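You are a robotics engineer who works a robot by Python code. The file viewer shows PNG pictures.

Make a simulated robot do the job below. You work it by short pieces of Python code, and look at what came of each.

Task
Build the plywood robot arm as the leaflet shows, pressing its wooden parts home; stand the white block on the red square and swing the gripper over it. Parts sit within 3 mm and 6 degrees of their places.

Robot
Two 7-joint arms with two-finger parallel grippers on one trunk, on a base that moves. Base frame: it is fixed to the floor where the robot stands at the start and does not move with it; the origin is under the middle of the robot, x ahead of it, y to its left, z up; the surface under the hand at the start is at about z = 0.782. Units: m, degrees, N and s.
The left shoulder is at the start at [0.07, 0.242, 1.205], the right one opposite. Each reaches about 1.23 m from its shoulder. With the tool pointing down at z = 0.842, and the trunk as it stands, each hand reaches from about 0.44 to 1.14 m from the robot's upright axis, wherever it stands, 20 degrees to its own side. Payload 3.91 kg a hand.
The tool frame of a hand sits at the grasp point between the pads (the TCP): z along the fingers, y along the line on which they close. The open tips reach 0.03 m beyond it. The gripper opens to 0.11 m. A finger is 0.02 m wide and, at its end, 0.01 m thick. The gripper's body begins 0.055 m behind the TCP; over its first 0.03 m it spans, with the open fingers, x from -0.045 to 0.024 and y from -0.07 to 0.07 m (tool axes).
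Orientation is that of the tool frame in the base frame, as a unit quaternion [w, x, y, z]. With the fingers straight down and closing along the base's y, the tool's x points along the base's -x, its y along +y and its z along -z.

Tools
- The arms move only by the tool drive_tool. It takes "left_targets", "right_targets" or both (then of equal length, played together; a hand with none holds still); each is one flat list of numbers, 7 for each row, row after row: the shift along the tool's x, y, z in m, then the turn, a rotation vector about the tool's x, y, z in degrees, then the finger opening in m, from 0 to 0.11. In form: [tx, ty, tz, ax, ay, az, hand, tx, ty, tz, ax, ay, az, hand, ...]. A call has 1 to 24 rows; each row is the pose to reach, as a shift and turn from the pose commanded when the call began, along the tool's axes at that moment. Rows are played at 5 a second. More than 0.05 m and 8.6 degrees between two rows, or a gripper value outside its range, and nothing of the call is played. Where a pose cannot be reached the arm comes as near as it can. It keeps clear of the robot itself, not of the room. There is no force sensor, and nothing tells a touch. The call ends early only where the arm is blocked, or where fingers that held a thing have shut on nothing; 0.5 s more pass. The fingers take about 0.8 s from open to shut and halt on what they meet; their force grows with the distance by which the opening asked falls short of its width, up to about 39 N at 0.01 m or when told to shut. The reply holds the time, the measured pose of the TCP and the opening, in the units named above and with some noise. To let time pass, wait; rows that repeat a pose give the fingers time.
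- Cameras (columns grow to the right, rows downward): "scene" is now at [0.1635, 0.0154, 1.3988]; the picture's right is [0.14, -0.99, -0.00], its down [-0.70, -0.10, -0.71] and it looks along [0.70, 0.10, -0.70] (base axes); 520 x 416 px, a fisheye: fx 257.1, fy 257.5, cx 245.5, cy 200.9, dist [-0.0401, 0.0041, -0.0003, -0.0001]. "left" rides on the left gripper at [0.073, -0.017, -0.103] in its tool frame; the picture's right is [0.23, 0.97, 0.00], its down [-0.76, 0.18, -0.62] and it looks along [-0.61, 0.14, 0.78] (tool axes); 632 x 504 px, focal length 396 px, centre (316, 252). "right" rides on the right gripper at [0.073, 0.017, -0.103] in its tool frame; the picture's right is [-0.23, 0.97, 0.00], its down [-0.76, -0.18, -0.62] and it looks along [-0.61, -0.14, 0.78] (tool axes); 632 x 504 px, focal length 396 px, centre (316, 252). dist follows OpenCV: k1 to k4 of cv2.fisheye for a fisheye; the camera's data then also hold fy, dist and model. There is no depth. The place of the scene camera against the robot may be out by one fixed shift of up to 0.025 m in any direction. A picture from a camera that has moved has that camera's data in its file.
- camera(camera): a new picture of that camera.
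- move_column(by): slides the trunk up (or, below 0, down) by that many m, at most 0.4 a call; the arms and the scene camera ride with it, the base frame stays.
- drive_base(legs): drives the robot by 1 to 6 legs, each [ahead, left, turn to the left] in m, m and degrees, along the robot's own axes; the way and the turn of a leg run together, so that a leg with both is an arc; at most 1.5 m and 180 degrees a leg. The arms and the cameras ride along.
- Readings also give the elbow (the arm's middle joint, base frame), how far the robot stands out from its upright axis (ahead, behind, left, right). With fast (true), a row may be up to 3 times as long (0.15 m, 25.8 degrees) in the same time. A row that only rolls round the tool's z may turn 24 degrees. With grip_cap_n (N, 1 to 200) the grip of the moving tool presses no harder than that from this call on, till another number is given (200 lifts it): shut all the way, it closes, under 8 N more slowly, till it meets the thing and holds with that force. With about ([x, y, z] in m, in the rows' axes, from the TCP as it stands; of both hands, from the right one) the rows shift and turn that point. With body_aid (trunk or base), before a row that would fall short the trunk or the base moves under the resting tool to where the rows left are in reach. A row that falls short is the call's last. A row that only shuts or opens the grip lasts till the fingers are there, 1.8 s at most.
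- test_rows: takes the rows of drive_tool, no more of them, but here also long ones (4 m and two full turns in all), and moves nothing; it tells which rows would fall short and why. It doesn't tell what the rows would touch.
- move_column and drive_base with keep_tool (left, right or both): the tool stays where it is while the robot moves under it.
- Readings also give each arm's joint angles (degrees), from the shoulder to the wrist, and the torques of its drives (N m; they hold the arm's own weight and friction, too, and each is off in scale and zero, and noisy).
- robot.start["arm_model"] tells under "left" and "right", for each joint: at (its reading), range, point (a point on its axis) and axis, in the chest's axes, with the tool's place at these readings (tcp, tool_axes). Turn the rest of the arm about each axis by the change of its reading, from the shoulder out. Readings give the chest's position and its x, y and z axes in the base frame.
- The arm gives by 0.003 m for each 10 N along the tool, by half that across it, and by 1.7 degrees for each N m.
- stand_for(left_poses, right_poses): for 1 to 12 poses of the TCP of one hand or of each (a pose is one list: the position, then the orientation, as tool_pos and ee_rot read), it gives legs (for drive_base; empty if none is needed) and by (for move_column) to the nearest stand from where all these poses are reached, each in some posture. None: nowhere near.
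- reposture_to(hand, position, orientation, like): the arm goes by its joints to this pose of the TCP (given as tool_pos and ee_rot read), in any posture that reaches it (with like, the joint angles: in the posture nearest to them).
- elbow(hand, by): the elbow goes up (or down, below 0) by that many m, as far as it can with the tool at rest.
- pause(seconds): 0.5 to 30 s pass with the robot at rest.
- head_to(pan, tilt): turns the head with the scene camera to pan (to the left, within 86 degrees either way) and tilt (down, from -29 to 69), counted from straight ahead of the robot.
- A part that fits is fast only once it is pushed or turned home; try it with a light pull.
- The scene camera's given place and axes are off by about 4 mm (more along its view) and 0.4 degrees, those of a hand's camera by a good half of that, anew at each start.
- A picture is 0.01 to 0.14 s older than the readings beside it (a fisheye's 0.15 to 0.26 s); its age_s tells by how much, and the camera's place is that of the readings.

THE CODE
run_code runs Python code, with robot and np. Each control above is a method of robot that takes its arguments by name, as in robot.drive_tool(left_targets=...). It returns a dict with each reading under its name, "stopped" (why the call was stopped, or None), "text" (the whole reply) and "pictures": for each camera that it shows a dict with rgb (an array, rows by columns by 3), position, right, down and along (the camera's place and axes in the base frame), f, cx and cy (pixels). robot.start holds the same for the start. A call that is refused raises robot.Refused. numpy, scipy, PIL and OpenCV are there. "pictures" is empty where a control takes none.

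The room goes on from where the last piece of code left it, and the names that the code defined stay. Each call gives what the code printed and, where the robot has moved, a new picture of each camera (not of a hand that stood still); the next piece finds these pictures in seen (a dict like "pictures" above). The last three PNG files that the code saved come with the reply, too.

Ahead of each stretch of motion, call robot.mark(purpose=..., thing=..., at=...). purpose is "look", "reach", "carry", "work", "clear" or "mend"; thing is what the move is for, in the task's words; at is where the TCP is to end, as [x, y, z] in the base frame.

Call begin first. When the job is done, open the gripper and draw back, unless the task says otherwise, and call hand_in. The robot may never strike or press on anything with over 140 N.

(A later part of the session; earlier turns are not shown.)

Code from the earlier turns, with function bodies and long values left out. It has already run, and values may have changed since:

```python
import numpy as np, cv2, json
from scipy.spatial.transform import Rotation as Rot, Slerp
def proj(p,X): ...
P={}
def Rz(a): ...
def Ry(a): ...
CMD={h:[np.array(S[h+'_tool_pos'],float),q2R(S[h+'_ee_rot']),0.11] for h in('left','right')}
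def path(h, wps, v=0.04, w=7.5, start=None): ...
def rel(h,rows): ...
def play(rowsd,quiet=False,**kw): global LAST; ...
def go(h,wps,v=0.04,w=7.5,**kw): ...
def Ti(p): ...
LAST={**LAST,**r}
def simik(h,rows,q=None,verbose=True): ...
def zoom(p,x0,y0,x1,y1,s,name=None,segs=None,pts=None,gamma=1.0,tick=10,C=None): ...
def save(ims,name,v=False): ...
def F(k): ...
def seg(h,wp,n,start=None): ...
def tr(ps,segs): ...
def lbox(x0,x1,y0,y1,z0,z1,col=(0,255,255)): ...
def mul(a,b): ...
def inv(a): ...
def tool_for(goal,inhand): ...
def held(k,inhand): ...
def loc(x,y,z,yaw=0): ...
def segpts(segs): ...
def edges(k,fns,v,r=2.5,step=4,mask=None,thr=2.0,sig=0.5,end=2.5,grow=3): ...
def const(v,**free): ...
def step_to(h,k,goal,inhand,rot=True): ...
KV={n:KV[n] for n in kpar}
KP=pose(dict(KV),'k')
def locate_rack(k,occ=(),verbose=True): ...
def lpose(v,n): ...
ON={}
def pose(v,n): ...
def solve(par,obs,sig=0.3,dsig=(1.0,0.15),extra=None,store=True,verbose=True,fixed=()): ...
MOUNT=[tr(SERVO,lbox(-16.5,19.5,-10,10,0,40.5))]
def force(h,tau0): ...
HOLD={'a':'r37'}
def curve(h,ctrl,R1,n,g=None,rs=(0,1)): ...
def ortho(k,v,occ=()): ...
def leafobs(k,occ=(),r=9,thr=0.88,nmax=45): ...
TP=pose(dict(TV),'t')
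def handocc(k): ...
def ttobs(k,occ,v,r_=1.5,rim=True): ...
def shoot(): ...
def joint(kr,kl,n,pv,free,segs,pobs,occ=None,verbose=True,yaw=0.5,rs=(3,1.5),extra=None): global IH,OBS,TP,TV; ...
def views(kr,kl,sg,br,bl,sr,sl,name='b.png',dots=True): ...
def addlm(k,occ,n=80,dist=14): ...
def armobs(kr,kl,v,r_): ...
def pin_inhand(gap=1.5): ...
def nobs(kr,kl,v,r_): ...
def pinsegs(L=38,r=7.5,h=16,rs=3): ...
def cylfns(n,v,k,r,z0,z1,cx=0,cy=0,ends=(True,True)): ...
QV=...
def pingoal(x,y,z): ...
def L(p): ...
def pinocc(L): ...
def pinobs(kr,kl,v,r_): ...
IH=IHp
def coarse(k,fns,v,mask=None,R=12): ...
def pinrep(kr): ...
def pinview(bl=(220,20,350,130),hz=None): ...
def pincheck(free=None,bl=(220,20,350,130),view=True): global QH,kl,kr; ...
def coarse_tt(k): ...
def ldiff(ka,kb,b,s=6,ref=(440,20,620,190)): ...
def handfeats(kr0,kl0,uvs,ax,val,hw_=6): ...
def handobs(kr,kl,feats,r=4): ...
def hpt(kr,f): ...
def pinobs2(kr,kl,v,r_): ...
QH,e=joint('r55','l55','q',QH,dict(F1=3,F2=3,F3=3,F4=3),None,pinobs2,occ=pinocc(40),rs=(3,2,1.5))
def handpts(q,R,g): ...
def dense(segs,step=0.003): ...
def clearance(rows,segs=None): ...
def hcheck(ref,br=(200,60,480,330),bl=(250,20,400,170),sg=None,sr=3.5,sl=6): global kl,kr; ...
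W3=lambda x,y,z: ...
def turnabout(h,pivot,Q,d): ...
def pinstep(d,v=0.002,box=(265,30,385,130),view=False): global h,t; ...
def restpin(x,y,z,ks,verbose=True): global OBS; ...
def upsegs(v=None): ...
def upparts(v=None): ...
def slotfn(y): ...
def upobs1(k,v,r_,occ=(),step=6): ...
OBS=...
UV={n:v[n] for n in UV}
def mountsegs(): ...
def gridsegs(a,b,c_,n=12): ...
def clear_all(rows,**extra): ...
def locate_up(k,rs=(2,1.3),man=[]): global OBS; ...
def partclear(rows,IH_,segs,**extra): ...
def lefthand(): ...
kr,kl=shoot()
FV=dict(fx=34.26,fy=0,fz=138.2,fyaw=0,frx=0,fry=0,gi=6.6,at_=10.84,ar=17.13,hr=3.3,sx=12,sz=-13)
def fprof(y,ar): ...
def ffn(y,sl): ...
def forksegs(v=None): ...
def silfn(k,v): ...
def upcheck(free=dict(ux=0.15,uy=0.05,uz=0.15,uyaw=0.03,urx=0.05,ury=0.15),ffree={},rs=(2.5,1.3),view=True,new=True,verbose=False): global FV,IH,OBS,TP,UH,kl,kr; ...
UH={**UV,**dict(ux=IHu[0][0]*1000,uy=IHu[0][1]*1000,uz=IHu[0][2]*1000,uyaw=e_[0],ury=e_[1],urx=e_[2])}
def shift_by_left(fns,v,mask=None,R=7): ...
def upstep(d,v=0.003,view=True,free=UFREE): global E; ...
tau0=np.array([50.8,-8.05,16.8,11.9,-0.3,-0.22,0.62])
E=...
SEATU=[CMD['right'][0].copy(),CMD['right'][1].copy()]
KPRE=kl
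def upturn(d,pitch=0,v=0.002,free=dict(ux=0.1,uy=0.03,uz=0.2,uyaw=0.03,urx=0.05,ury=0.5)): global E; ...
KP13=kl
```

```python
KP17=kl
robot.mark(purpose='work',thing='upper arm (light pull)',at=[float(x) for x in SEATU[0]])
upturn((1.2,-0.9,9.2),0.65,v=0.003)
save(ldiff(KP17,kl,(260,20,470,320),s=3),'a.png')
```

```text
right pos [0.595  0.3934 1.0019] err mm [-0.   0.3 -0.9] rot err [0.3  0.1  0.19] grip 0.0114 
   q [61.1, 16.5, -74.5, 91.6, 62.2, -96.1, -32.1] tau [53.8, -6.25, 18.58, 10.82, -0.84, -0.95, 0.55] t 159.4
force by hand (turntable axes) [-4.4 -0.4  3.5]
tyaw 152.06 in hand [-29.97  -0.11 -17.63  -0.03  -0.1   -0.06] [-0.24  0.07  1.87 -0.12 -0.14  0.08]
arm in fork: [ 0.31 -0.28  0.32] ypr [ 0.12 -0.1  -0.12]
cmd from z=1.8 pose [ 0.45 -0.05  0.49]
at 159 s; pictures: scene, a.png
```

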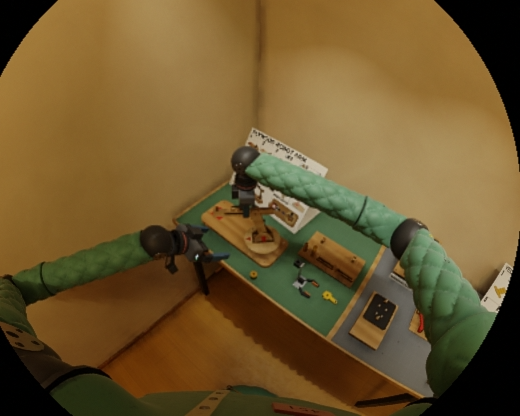

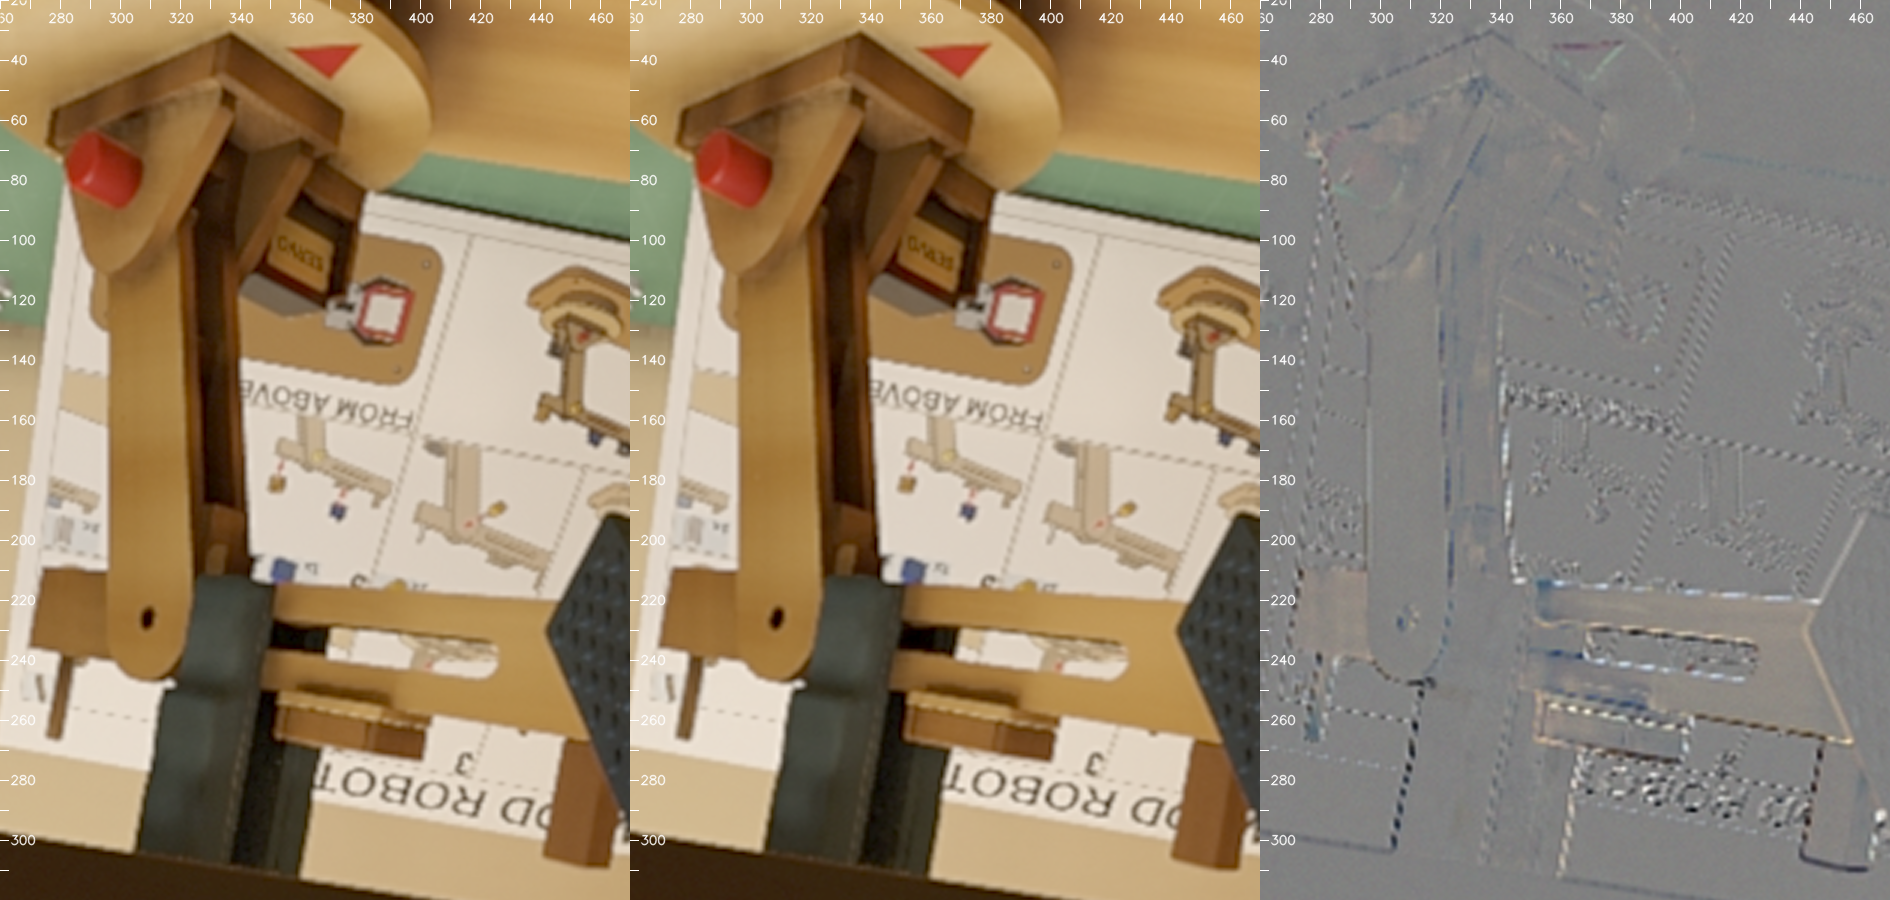

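```python
KPULL=kl; hp=mul(inv(TP),held(kr,loc(0,0,0)))
robot.mark(purpose='clear',thing='upper arm',at=[float(x) for x in CMD['right'][0]+[0,0,0.05]])
go('right',[(None,None,0.03)]); force('right',tau0)
UHs=dict(UH)
E=upcheck(free=dict(ux=2,uy=2,uz=2,uyaw=0.5,urx=0.5,ury=0.5)); print('hand moved',np.round((mul(inv(TP),held(kr,loc(0,0,0)))[0]-hp[0])*1000,2))
save(ldiff(KPULL,kl,(260,20,470,320),s=3),'a.png')
```

```text
right pos [0.596  0.3931 1.0034] err mm [ 1.  -0.   0.6] rot err [0.3  0.1  0.19] grip 0.0303 
   q [61.2, 16.4, -74.5, 91.5, 62.2, -96.2, -32.1] tau [51.4, -8.91, 15.78, 12.02, -0.24, -0.33, 0.71] t 160.1
force by hand (turntable axes) [-0.   0.7 -0.2]
tyaw 152.03 in hand [-29.16   0.39 -19.62  -0.     0.43   0.17] [ 0.92  0.3   1.92  0.03  0.06 -0.01]
arm in fork: [ 0.35 -0.14  0.29] ypr [ 0.11 -0.    0.43]
hand moved [-0.81 -0.38  2.02]
at 160 s; pictures: scene, right, b.png, a.png
```

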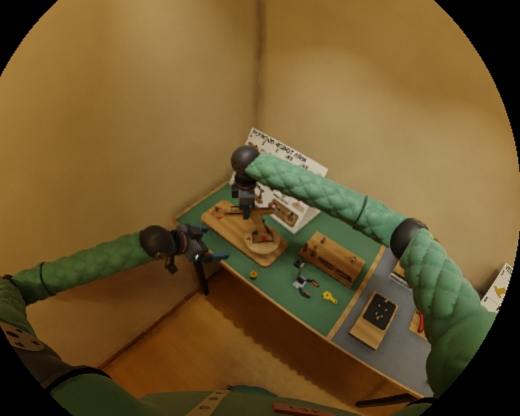

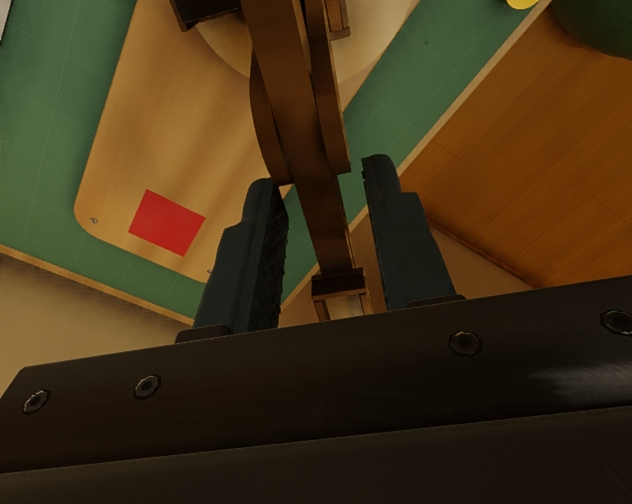

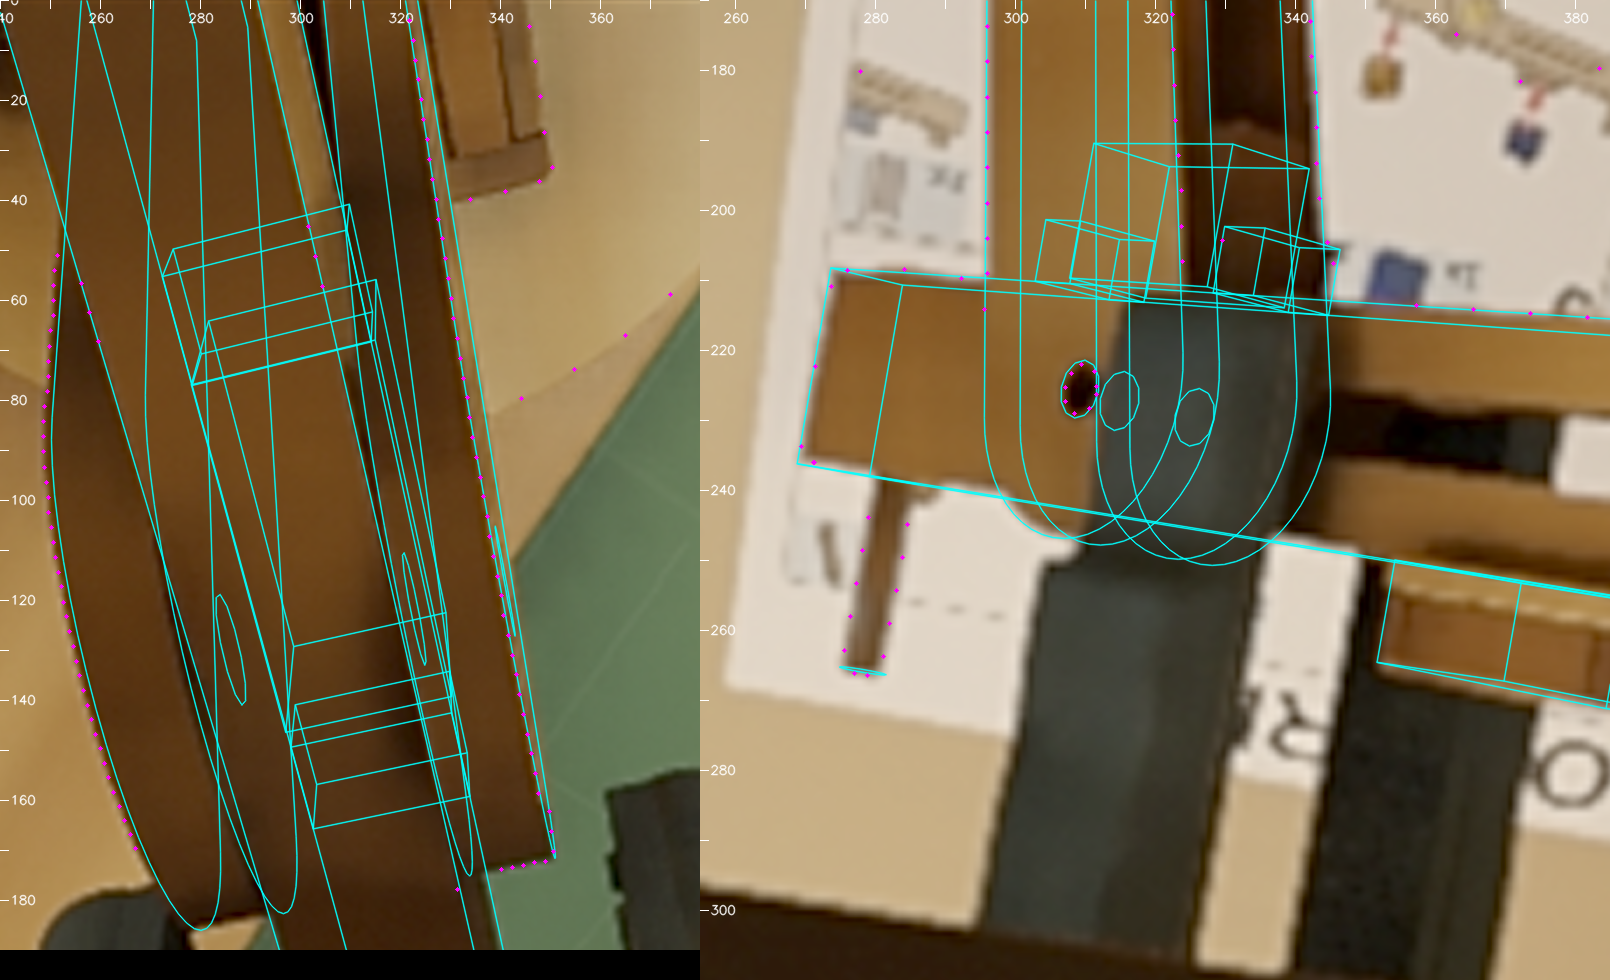

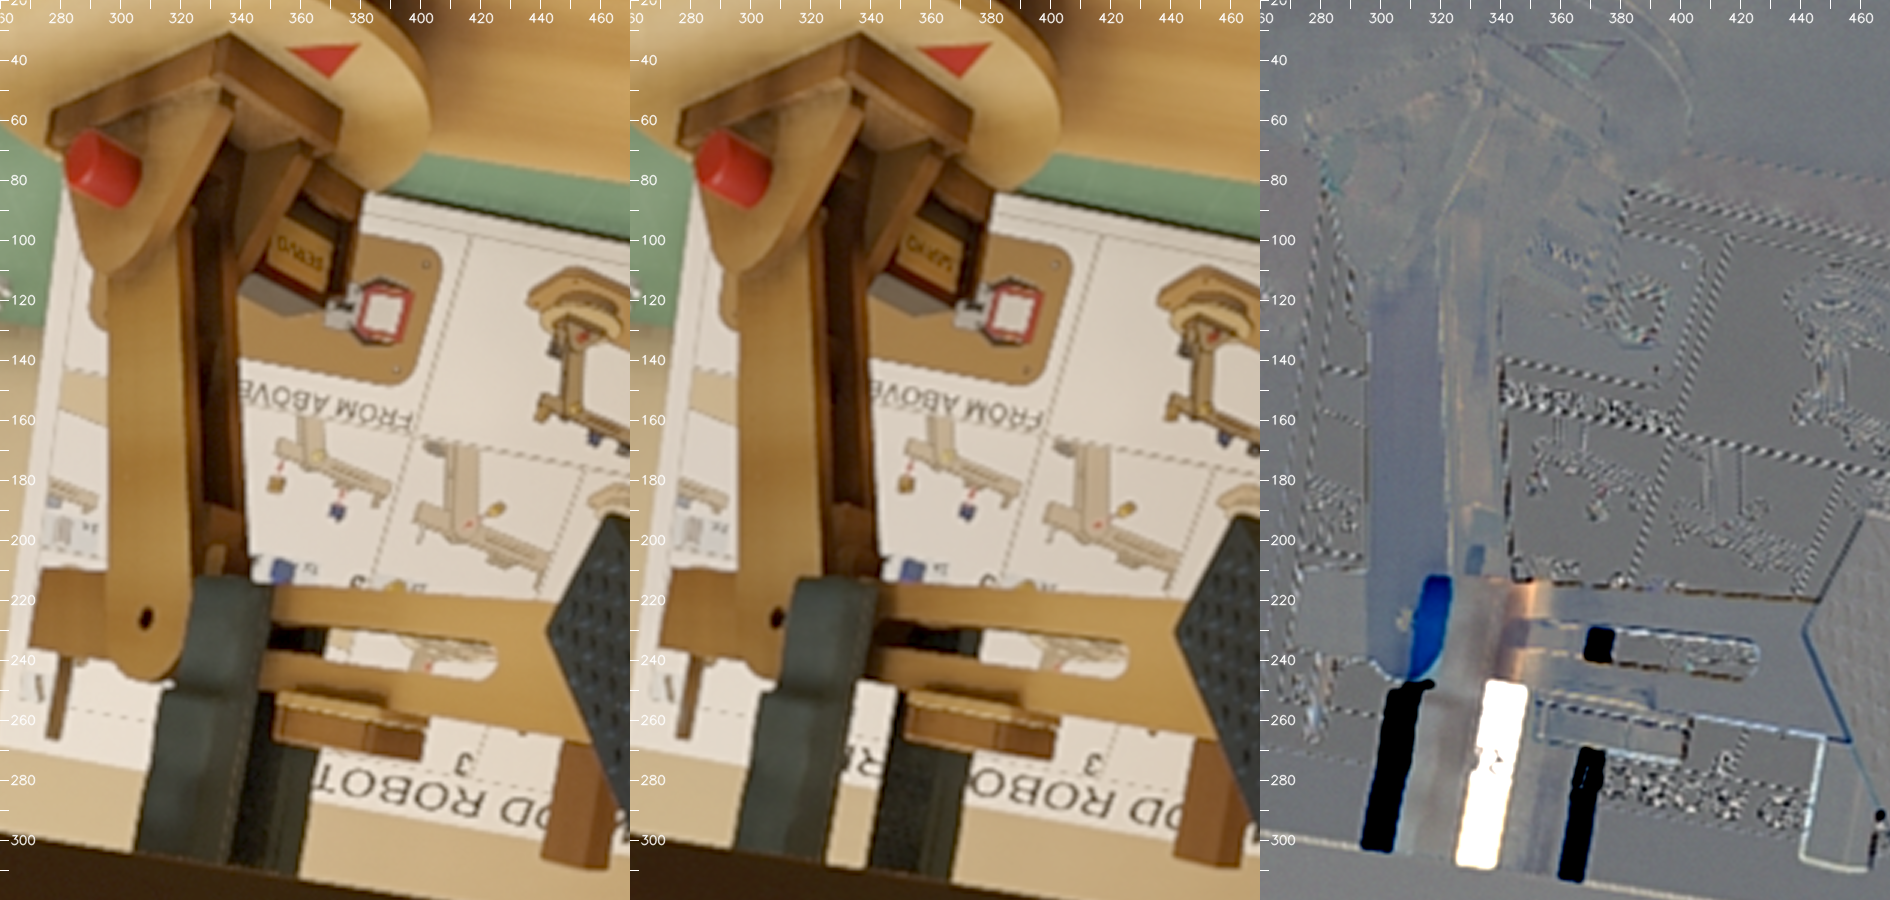

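```python
HOLD.clear(); ON['u']='t'
UM={**UV,**dict(ux=FV['fx']+0.33,uy=FV['fy']-0.2,uz=FV['fz']+0.28,uyaw=0.12,urx=0,ury=-0.02)}
UPM=lpose(UM,'u'); NM0=len(MOUNT)
for s_ in upparts(): MOUNT.append(tr(UPM,s_))
print(QV)
YP=(np.array([789.05,212.0,834.9])/1000,Rz(133)); IHp=pin_inhand(2.0)
pg,Rg=tool_for(YP,IHp); pre=pg-Rg[:,2]*0.028
c=CMD['right'][0]
rows=path('right',[(c+[0,0,0.035],None,None)],v=0.018)
sv=CMD['right']; CMD['right']=list(rows[-1])
rows+=curve('right',[c+[0.02,-0.03,0.13],pre+np.array([0.02,-0.05,0.2]),pre],Rg,13,g=0.03); CMD['right']=sv
clear_all(rows,left=lefthand()); simik('right',rows)
print([round(np.linalg.norm(a[0]-b[0])*1000) for a,b in zip(rows,rows[1:])])
print(robot.test_rows(right_targets=rel('right',rows))['text'])
ins=[(*tool_for(pingoal(34.5,y,138.3),IHp),0.016) for y in(60,45,30,11.5)]
clear_all(ins,left=lefthand()); print(L(F(kl)['position']))
```

```text
{'qx': 778.510000345604, 'qy': 248.1788130249823, 'qz': 834.9539102495328, 'qyaw': 0.0, 'qr': 7.785530664676266, 'qh': 15.28828236292522, 'Yx': 789.0531564500121, 'Yy': 212.00050739414908, 'Yz': 834.8603633296503, 'Yyaw': 0.0, 'Yr': 7.913750682432029}
gp [222, 231, 232, 228, 218, 204, 188, 171, 154, 138, 123, 107, 91, 77, 74]
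tubes [249, 260, 264, 261, 253, 240, 224, 206, 188, 169, 147, 121, 89, 52, 13]
leaf [231, 239, 242, 238, 229, 216, 199, 180, 164, 155, 153, 148, 139, 129, 115]
mount [5, 11, 26, 40, 30, 34, 45, 69, 96, 120, 144, 166, 181, 186, 170]
left [104, 108, 123, 142, 163, 177, 195, 214, 236, 257, 278, 296, 311, 316, 316]
right end q [ 33.  46. -51.  98.  84. -60. -52.] elbow(T) [ 0.7089 -0.6259  1.0874] max elbow v -0.28084610612442246 min elbow z 1.0874297482978021 max err 1.334874054534813e-05
[18, 23, 25, 29, 32, 34, 36, 37, 36, 36, 35, 36, 39, 44]
every row is in reach
gp [126, 126, 127, 131]
tubes [209, 207, 206, 201]
leaf [259, 250, 240, 229]
mount [51, 36, 21, 3]
left [17, 23, 32, 41]
[276. 210. 156.]
at 160 s; pictures: scene
```

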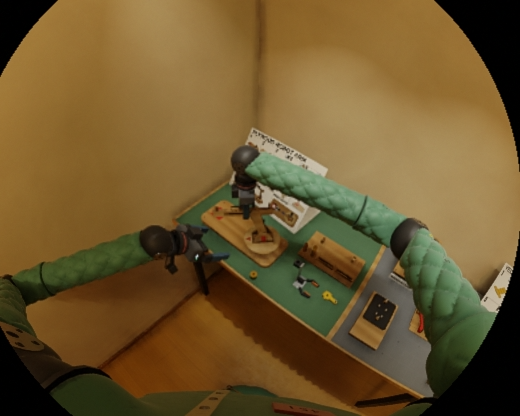

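```python
camL=F(kl)['position']; cl,Rl,gl=CMD['left']
Q=Rz(-3.0); d=TP[1]@np.array([0.8*0.03+0.55*0.012,0.55*0.03-0.8*0.012,0.038])
wl=(camL+Q@(cl-camL)+d,Q@Rl,0.11)
C=dict(F(kl)); C['position']=camL+d
for a in('right','down','along'): C[a]=Q@np.array(C[a])
print(Ti(wl[0]),{n:np.round(proj(C,W3(*x))[0]) for n,x in dict(hole=(34,11,138),tenon=(159,0,175),tip=(175,0,125),wp=(-14,0,176),pk=(99,0,162),arrow=(55,0,-12),red=(165,-170,-46)).items()})
svl=CMD['left']; CMD['left']=list(wl); LH=lefthand(); CMD['left']=svl
print('left',clearance(ins,LH))
rows=path('right',[(c+[0,0,0.035],None,None)],v=0.018)
sv=CMD['right']; CMD['right']=list(rows[-1])
rows+=curve('right',[c+[0.02,-0.03,0.15],pre+np.array([0.03,-0.05,0.12]),pre],Rg,14,g=0.03); CMD['right']=sv
clear_all(rows); print([round(np.linalg.norm(a[0]-b[0])*1000) for a,b in zip(rows,rows[1:])])
rl=seg('left',wl,8); simik('left',rl)
print(robot.test_rows(left_targets=rel('left',rl))['text'])
```

```text
[0.4846 0.2067 1.0327] {'hole': array([321., 184.]), 'tenon': array([446., 242.]), 'tip': array([484., 163.]), 'wp': array([292., 227.]), 'pk': array([380., 218.]), 'arrow': array([378.,  10.]), 'red': array([608.,  25.])}
left [40, 41, 41, 48]
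gp [222, 231, 234, 230, 220, 204, 185, 163, 141, 122, 107, 96, 86, 79, 75, 74]
tubes [249, 260, 266, 263, 254, 239, 219, 197, 174, 152, 131, 109, 85, 60, 37, 13]
leaf [231, 239, 243, 240, 230, 216, 199, 178, 158, 146, 141, 139, 135, 130, 124, 115]
mount [5, 11, 28, 40, 30, 26, 31, 52, 76, 102, 129, 154, 174, 187, 182, 170]
[18, 24, 23, 25, 29, 32, 35, 36, 36, 35, 34, 31, 28, 26, 27]
left end q [ 21.  65. -47. 133.  45. -39.  14.] elbow(T) [-0.1384  0.4084  1.1729] max elbow v 0.4083723799554046 min elbow z 1.1284744191362412 max err 6.612725877759126e-05
every row is in reach
at 160 s; pictures: scene
```

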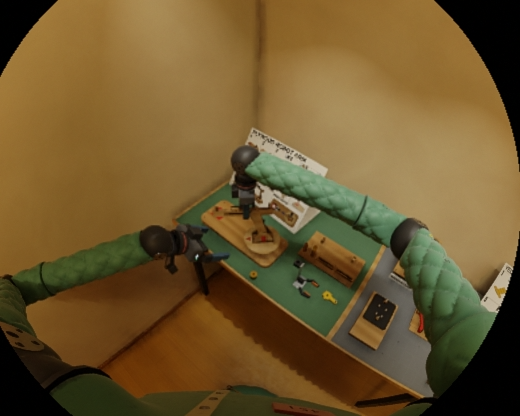

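```python
Q=Rz(2.5); wl=(camL+Q@(cl-camL)+d,Q@Rl,0.11)
C=dict(F(kl)); C['position']=camL+d
for a in('right','down','along'): C[a]=Q@np.array(C[a])
print(Ti(wl[0]),{n:np.round(proj(C,W3(*x))[0]) for n,x in dict(hole=(34,11,138),tenon=(159,0,175),tip=(175,0,125),wp=(-14,0,176),pk=(99,0,162),arrow=(55,0,-12),red=(165,-170,-46)).items()})
svl=CMD['left']; CMD['left']=list(wl); LH=lefthand(); CMD['left']=svl
print('left',clearance(ins,LH))
rl=seg('left',wl,8); print('left vs mount',clearance(rl,mountsegs())); o=simik('left',rl)
if max(x[1][1] for x in o)<0.44 and min(clearance(rl,mountsegs()))>40:
    robot.mark(purpose='reach',thing='yellow pin',at=[float(x) for x in pg])
    play({'left':rl,'right':rows}); print(Ti(LAST['left_elbow']))
    kr,kl=shoot(); locate_rack(kr,[segpts(tr(KP,lbox(20,40,y-10,y+10,0,62))) for y in(-14,-51)])
    save([zoom(kr,0,0,632,400,1.5,gamma=0.65,segs=tr(YP,pinsegs(0,7.9,15.3))),zoom(kl,0,0,632,400,1.5,gamma=0.65,segs=mountsegs())],'a.png')
```

```text
[0.4856 0.219  1.0327] {'hole': array([283., 177.]), 'tenon': array([406., 236.]), 'tip': array([442., 159.]), 'wp': array([254., 220.]), 'pk': array([342., 211.]), 'arrow': array([341.,   3.]), 'red': array([556.,  30.])}
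left [46, 44, 45, 46]
left vs mount [54, 55, 58, 60, 64, 68, 72, 77]
left end q [ 18.  64. -44. 133.  40. -41.  21.] elbow(T) [-0.1425  0.401   1.1619] max elbow v 0.4009997730932789 min elbow z 1.1269386965866588 max err 6.7892708841722e-05
left pos [0.4039 0.3456 1.0321] err mm [-0.7 -0.9 -0.6] rot err [ 0.07 -0.31 -0.33] grip 0.1102 
   q [17.5, 63.9, -43.4, 133.0, 39.3, -40.0, 20.8] tau [26.6, 32.98, 15.01, 11.03, -0.29, 1.1, 0.33] t 164.2
right pos [0.8099 0.1902 0.8885] err mm [ 0.6 -0.1  0.7] rot err [-0.08 -0.05 -0.02] grip 0.0303 
   q [33.6, 46.5, -52.1, 98.1, 84.3, -58.8, -52.0] tau [36.02, 13.05, 15.24, 14.14, 0.02, 0.08, 0.67] t 164.2
[-0.1422  0.3969  1.164 ]
 | n 20 rms px 0.13
   r90 [ 0.21  1.98  2.45  0.07  0.   -0.05]
at 164 s; pictures: scene, right, left, a.png
```

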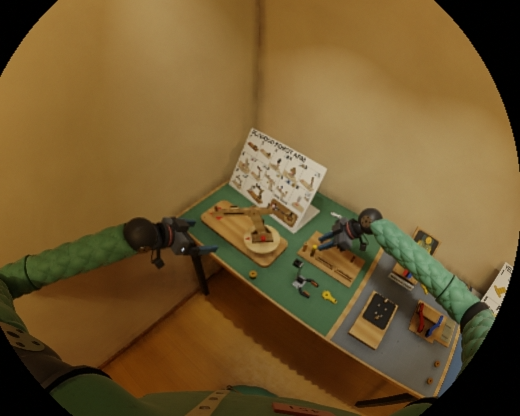

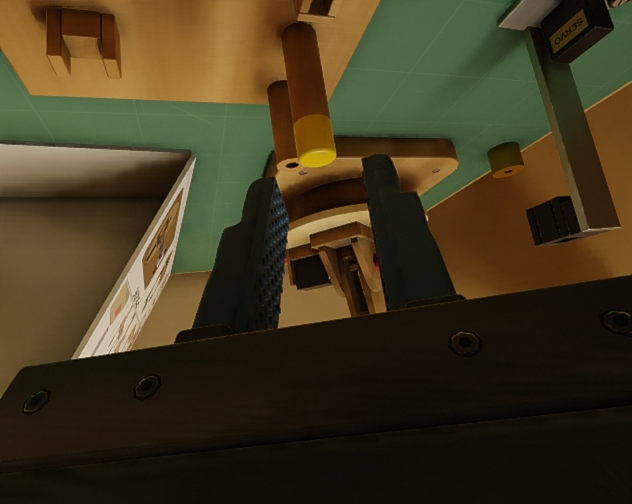

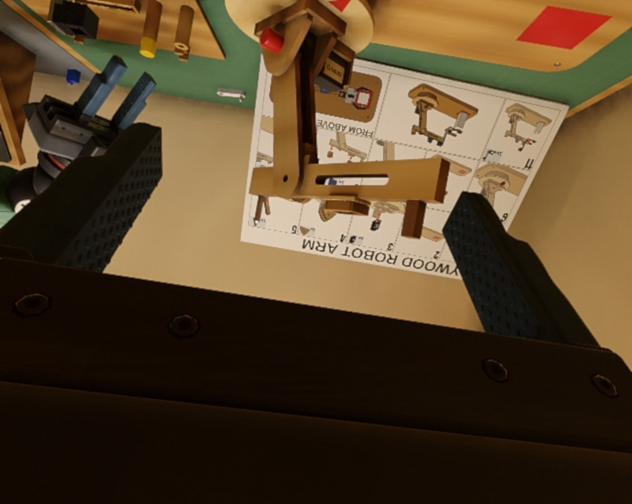

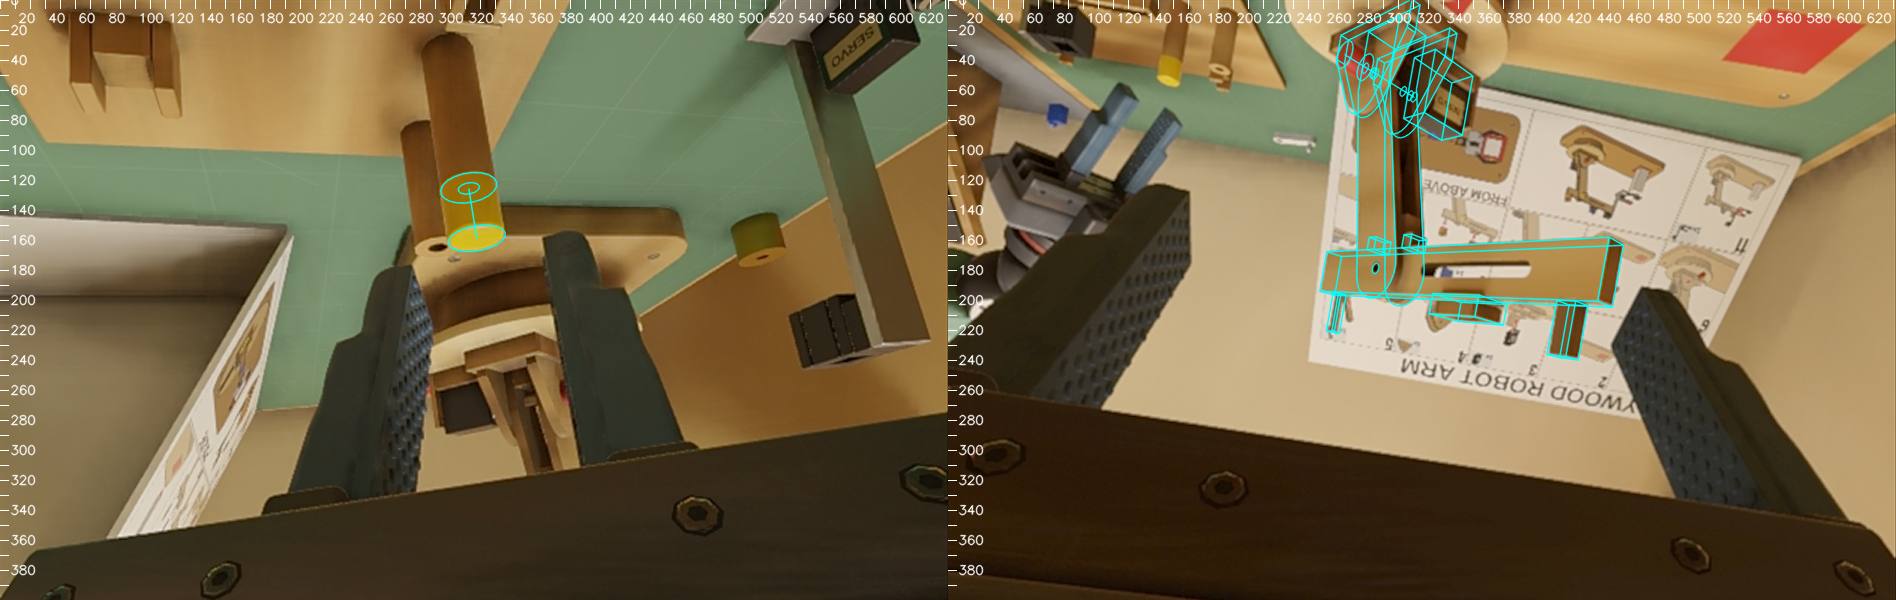

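```python
KL_UP=kl
YV=dict(Yx=789.05,Yy=212.0,Yz=834.9,Yyaw=133,Yr=7.9,qh=15.25)
def locate_y(k,rack=True):
    global OBS
    v={**KV,**YV}; tb=[segpts(tr(KP,lbox(20,40,y-10,y+10,0,62))) for y in(-14,-51)]
    o0=locate_rack(k,tb,verbose=False) if rack else []
    coarse(k,cylfns('Y',v,k,'Yr',0,'qh'),dict(v),R=5)
    for r_ in(2,1.3):
        OBS=o0+edges(k,cylfns('Y',v,k,'Yr',0,'qh'),dict(v),r=r_,step=2.5,thr=6,sig=0.3,grow=1)
        v=solve({**const(KV),**const(YV,Yx=0.4,Yy=0.4,Yz=0.3)},OBS,verbose=r_<2)
    ps=pose(dict(v),'Y'); print('pin in hand',np.round(mul(inv(held(k,loc(0,0,0))),ps)[0]*1000,2),'wanted',np.round(IHp[0]*1000,2)); return ps
YP=locate_y(kr)
p,R=step_to('right',kr,YP,IHp,rot=False); print(np.round((p-pg)*1000,2))
go('right',[(p-R[:,2]*0.008,R,0.028,0.011),(p,R,0.026,0.004)]); tau0=np.array(LAST['right_joint torques'])
kr,kl=shoot(); YP=locate_y(kr)
views(kr,kl,tr(YP,pinsegs(0,7.9,15.3)),(230,80,410,260),(90,0,210,120),5,7)
```

```text
Yx=789.38±0.25, Yy=211.86±0.32, Yz=834.67±0.24 | n 77 rms px 0.30
   r90 [-0.31  2.5   1.98  0.08  0.   -0.07]
pin in hand [-14.06  -1.33 -60.66] wanted [-11.29   0.   -31.53]
[ 1.92 -0.1  -2.64]
right pos [0.7983 0.2055 0.8629] err mm [-0.6  2.1 -0.8] rot err [-0.16  0.14 -0.11] grip 0.0272 
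   q [33.3, 43.9, -53.1, 95.4, 82.8, -57.8, -52.7] tau [37.66, 11.41, 14.79, 14.31, 0.08, 0.1, 0.59] t 165.5
Yx=789.26±0.42, Yy=211.73±0.29, Yz=834.84±0.23 | n 79 rms px 0.31
   r91 [-1.76  2.25  1.72 -0.02 -0.05  0.01]
pin in hand [-11.87   1.82 -28.45] wanted [-11.29   0.   -31.53]
at 165 s; pictures: scene, right, b.png
```

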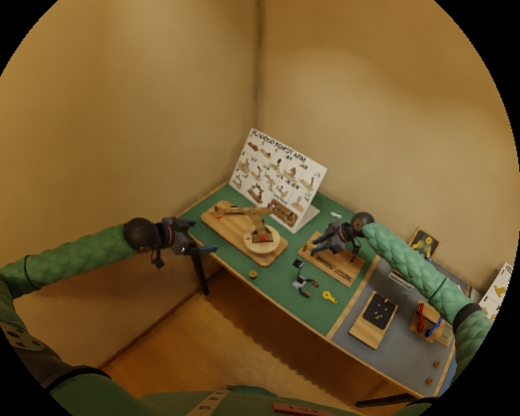

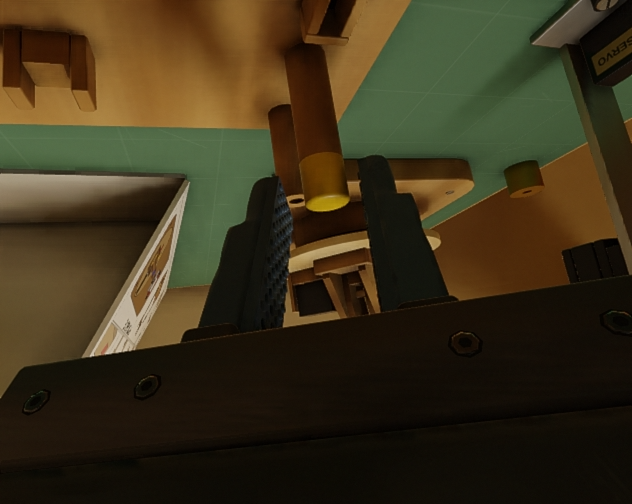

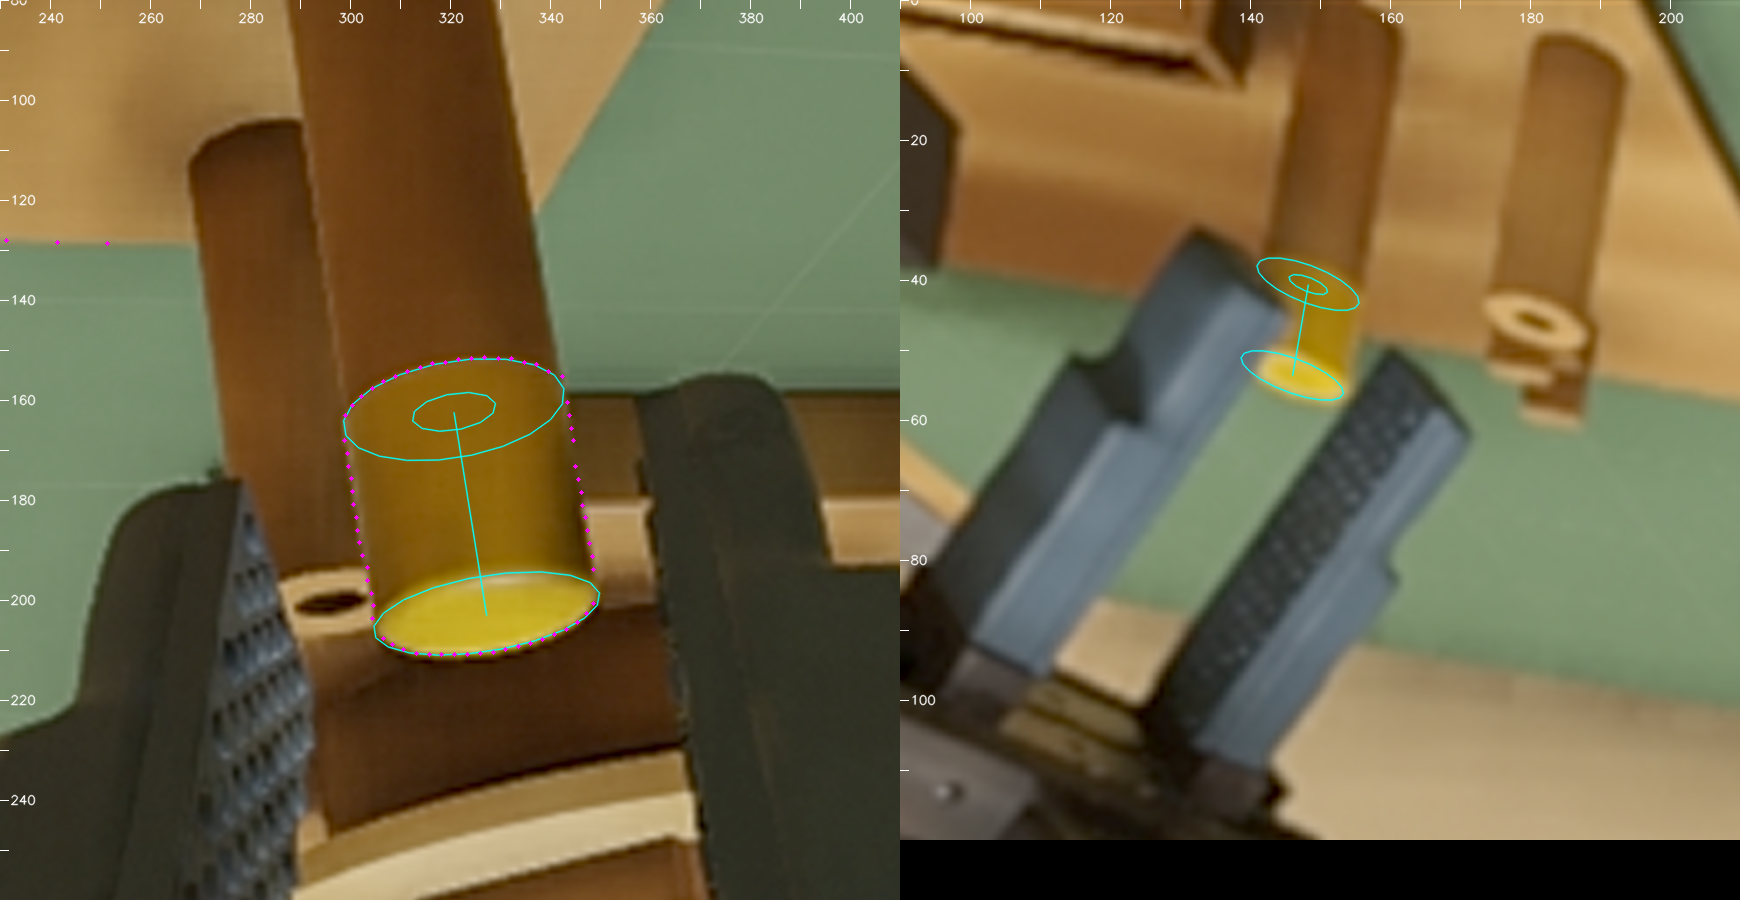

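```python
Hh=held(kr,loc(0,0,0))[1]; c,R,_=CMD['right']
p=c+Hh@np.array([-0.5,1.5,2.7])/1000
play({'right':[(p,R,0.022),(p,R,0.0)]}); force('right',tau0)
kr,kl=shoot(); g=P[kr]['grip']; P[kr]['grip']=0.022; YP2=locate_y(kr); P[kr]['grip']=g; print((YP2[0]-YP[0])*1000)
views(kr,kl,tr(YP2,pinsegs(0,7.9,15.3)),(230,80,410,260),(90,0,210,120),5,7)
```

```text
right pos [0.7998 0.2026 0.8666] err mm [0.6 1.8 1.2] rot err [-0.31  0.05 -0.04] grip 0.0145 
   q [33.3, 44.2, -52.9, 95.7, 83.0, -57.9, -52.7] tau [36.81, 11.11, 14.78, 14.48, 0.15, -0.01, 0.73] t 166.1
force by hand (turntable axes) [ 0.2  0.7 -0. ]
Yx=789.29±0.43, Yy=211.56±0.31, Yz=834.92±0.23 | n 69 rms px 0.48
  large: 1 [(13, 'r92', 319.0, 42.9, [1.9])]
   r92 [-1.59  1.73  1.25 -0.05  0.05  0.03]
pin in hand [-11.32   0.26 -30.16] wanted [-11.29   0.   -31.53]
[ 0.0347 -0.1695  0.0848]
at 166 s; pictures: scene, right, b.png
```

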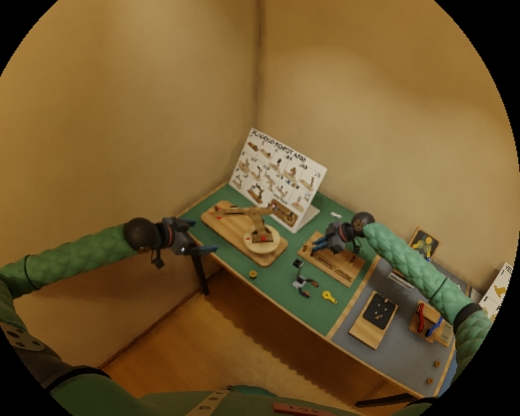

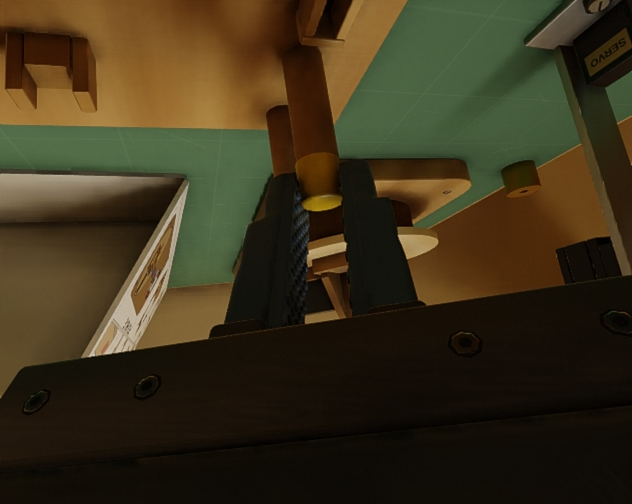

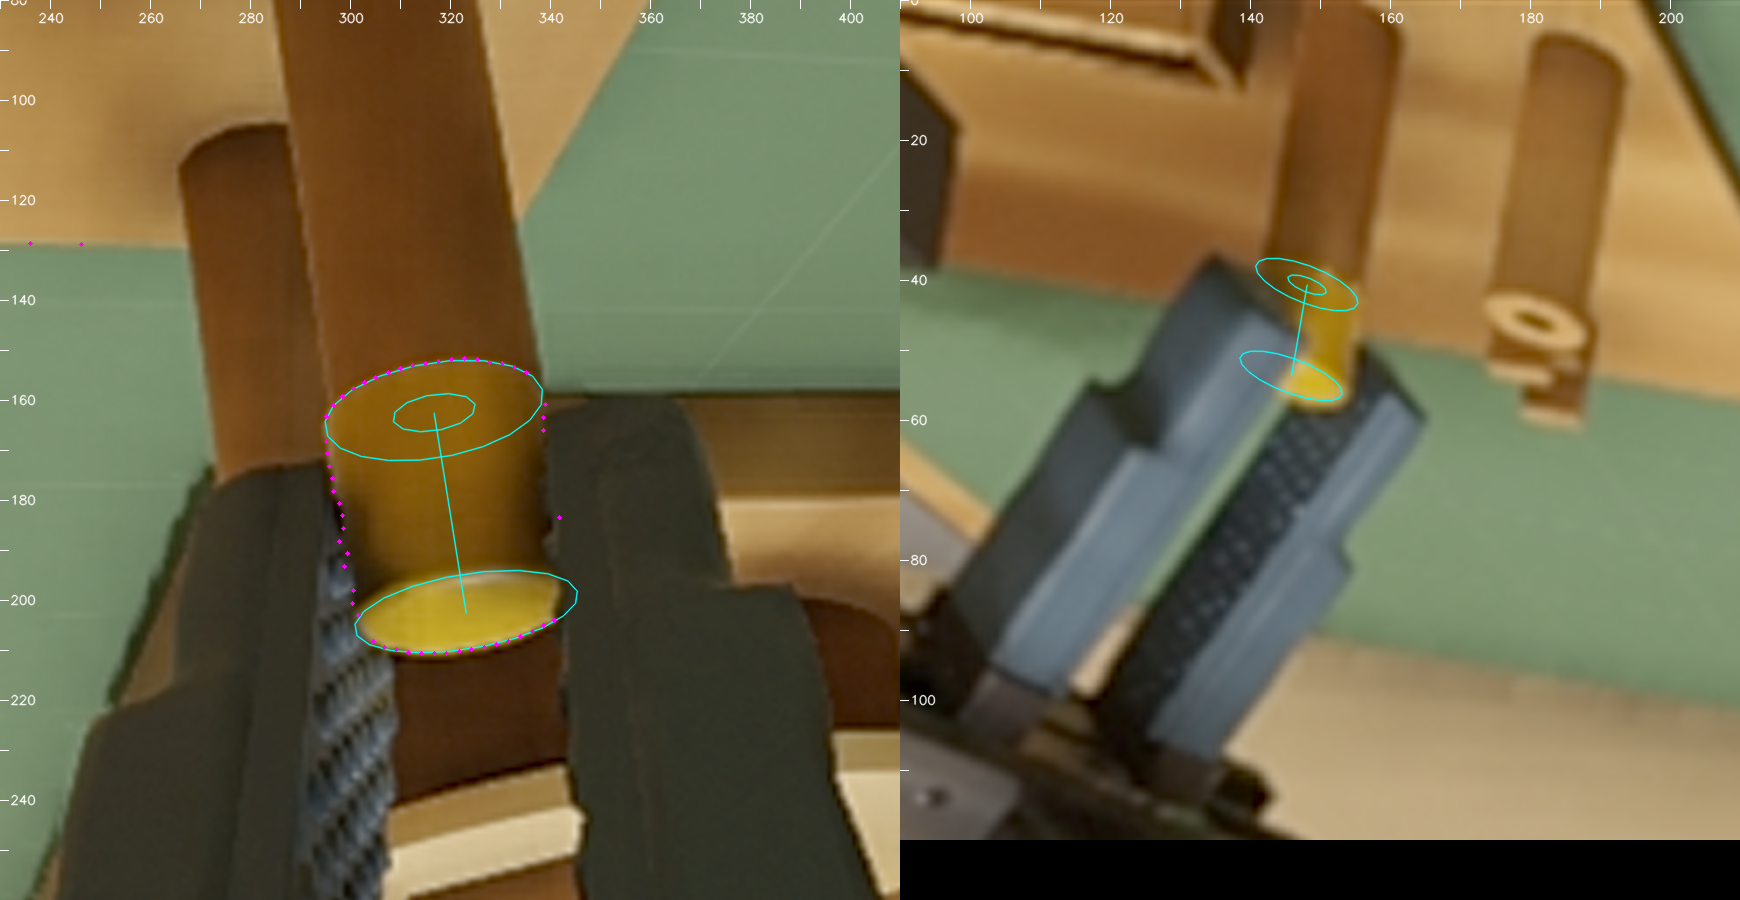

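```python
IHy=mul(inv(held(kr,loc(0,0,0))),YP2)
QH.update(qx=IHy[0][0]*1000,qy=IHy[0][1]*1000,qz=IHy[0][2]*1000,qrx=0,qry=0,qL=30.); IH=lpose(QH,'q')
p1,R1=tool_for(pingoal(34.6,52,138.3),IH)
c,R,_=CMD['right']
rows=path('right',[(c+[0,0,0.008],None,None,0.008),(c+[0,0,0.048],None,None,0.014)])
sv=CMD['right']; CMD['right']=list(rows[-1])
rows+=curve('right',[c+[0,0,0.14],p1+TP[1]@np.array([-0.085,0.06,0.02]),p1],R1,18); CMD['right']=sv
clear_all(rows,left=lefthand()); partclear(rows,IH,pinsegs(40,7.9,15.3)); simik('right',rows)
print([round(np.degrees(Rot.from_matrix(a[1].T@b[1]).magnitude()),1) for a,b in zip(rows,rows[1:])][-3:],[round(np.linalg.norm(a[0]-b[0])*1000) for a,b in zip(rows,rows[1:])])
print(robot.test_rows(right_targets=rel('right',rows))['text'])
```

```text
gp [72, 80, 80, 81, 82, 83, 82, 81, 80, 79, 78, 79, 82, 87, 93, 100, 108, 117, 125, 124, 124, 125]
tubes [2, 7, 20, 33, 47, 59, 70, 80, 90, 99, 108, 118, 127, 136, 146, 155, 166, 176, 187, 196, 205, 214]
leaf [104, 106, 110, 113, 121, 129, 134, 139, 148, 161, 169, 178, 188, 199, 209, 217, 226, 234, 242, 250, 255, 259]
mount [154, 155, 157, 161, 165, 166, 160, 149, 137, 125, 115, 110, 109, 101, 91, 82, 75, 72, 67, 58, 51, 42]
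left [343, 340, 338, 336, 333, 329, 324, 318, 307, 290, 269, 244, 218, 193, 168, 144, 121, 100, 82, 66, 55, 44]
part-gp [89, 89, 89, 89, 90, 90, 90, 89, 87, 85, 85, 85, 87, 92, 98, 107, 117, 127, 137, 149, 162, 176]
part-tubes [2, 5, 5, 5, 7, 20, 32, 44, 55, 65, 74, 84, 94, 105, 117, 130, 145, 161, 177, 194, 211, 222]
part-leaf [119, 121, 124, 126, 128, 130, 131, 132, 134, 136, 140, 145, 151, 159, 168, 178, 190, 201, 212, 222, 231, 237]
part-mount [162, 162, 163, 165, 169, 171, 170, 163, 154, 145, 136, 126, 115, 103, 89, 71, 54, 39, 31, 25, 11, 1]
right end q [ 60.  29. -91. 118.  10. -80. -96.] elbow(T) [ 0.7871 -0.4106  1.1604] max elbow v -0.41058421582951166 min elbow z 1.0811757845328738 max err 5.751538985024748e-05
[np.float64(7.3), np.float64(7.3), np.float64(7.3)] [13, 13, 13, 15, 14, 14, 14, 14, 15, 16, 17, 17, 17, 18, 18, 18, 18, 18, 17, 17, 17]
every row is in reach
at 166 s; pictures: scene
```

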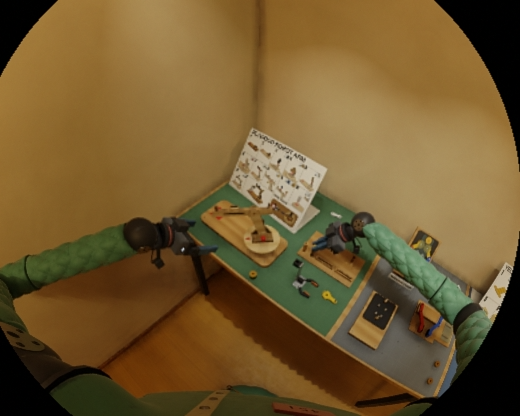

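```python
robot.mark(purpose='carry',thing='yellow pin',at=[float(x) for x in tool_for(pingoal(34.6,11.5,138.3),IH)[0]])
play({'right':rows[:4]})
kr,kl=shoot(); locate_rack(kr,[segpts(tr(KP,lbox(20,40,y-10,y+10,0,120))) for y in(-14,-51)]); OBS=[]
views(kr,kl,tr(held(kr,IH),pinsegs(30,7.9,15.3)),(230,40,410,220),(90,20,210,140),5,7)
```

```text
right pos [0.7989 0.2017 0.9146] err mm [-0.3  0.9  1.2] rot err [-0.31  0.05 -0.04] grip 0.0145 
   q [35.0, 45.8, -51.9, 99.6, 83.3, -60.4, -49.0] tau [36.53, 10.79, 15.54, 14.14, 0.25, -0.06, 0.56] t 167.3
 | n 11 rms px 0.13
   r93 [-0.32  1.34  1.85  0.06  0.05 -0.02]
at 167 s; pictures: scene, right, b.png
```

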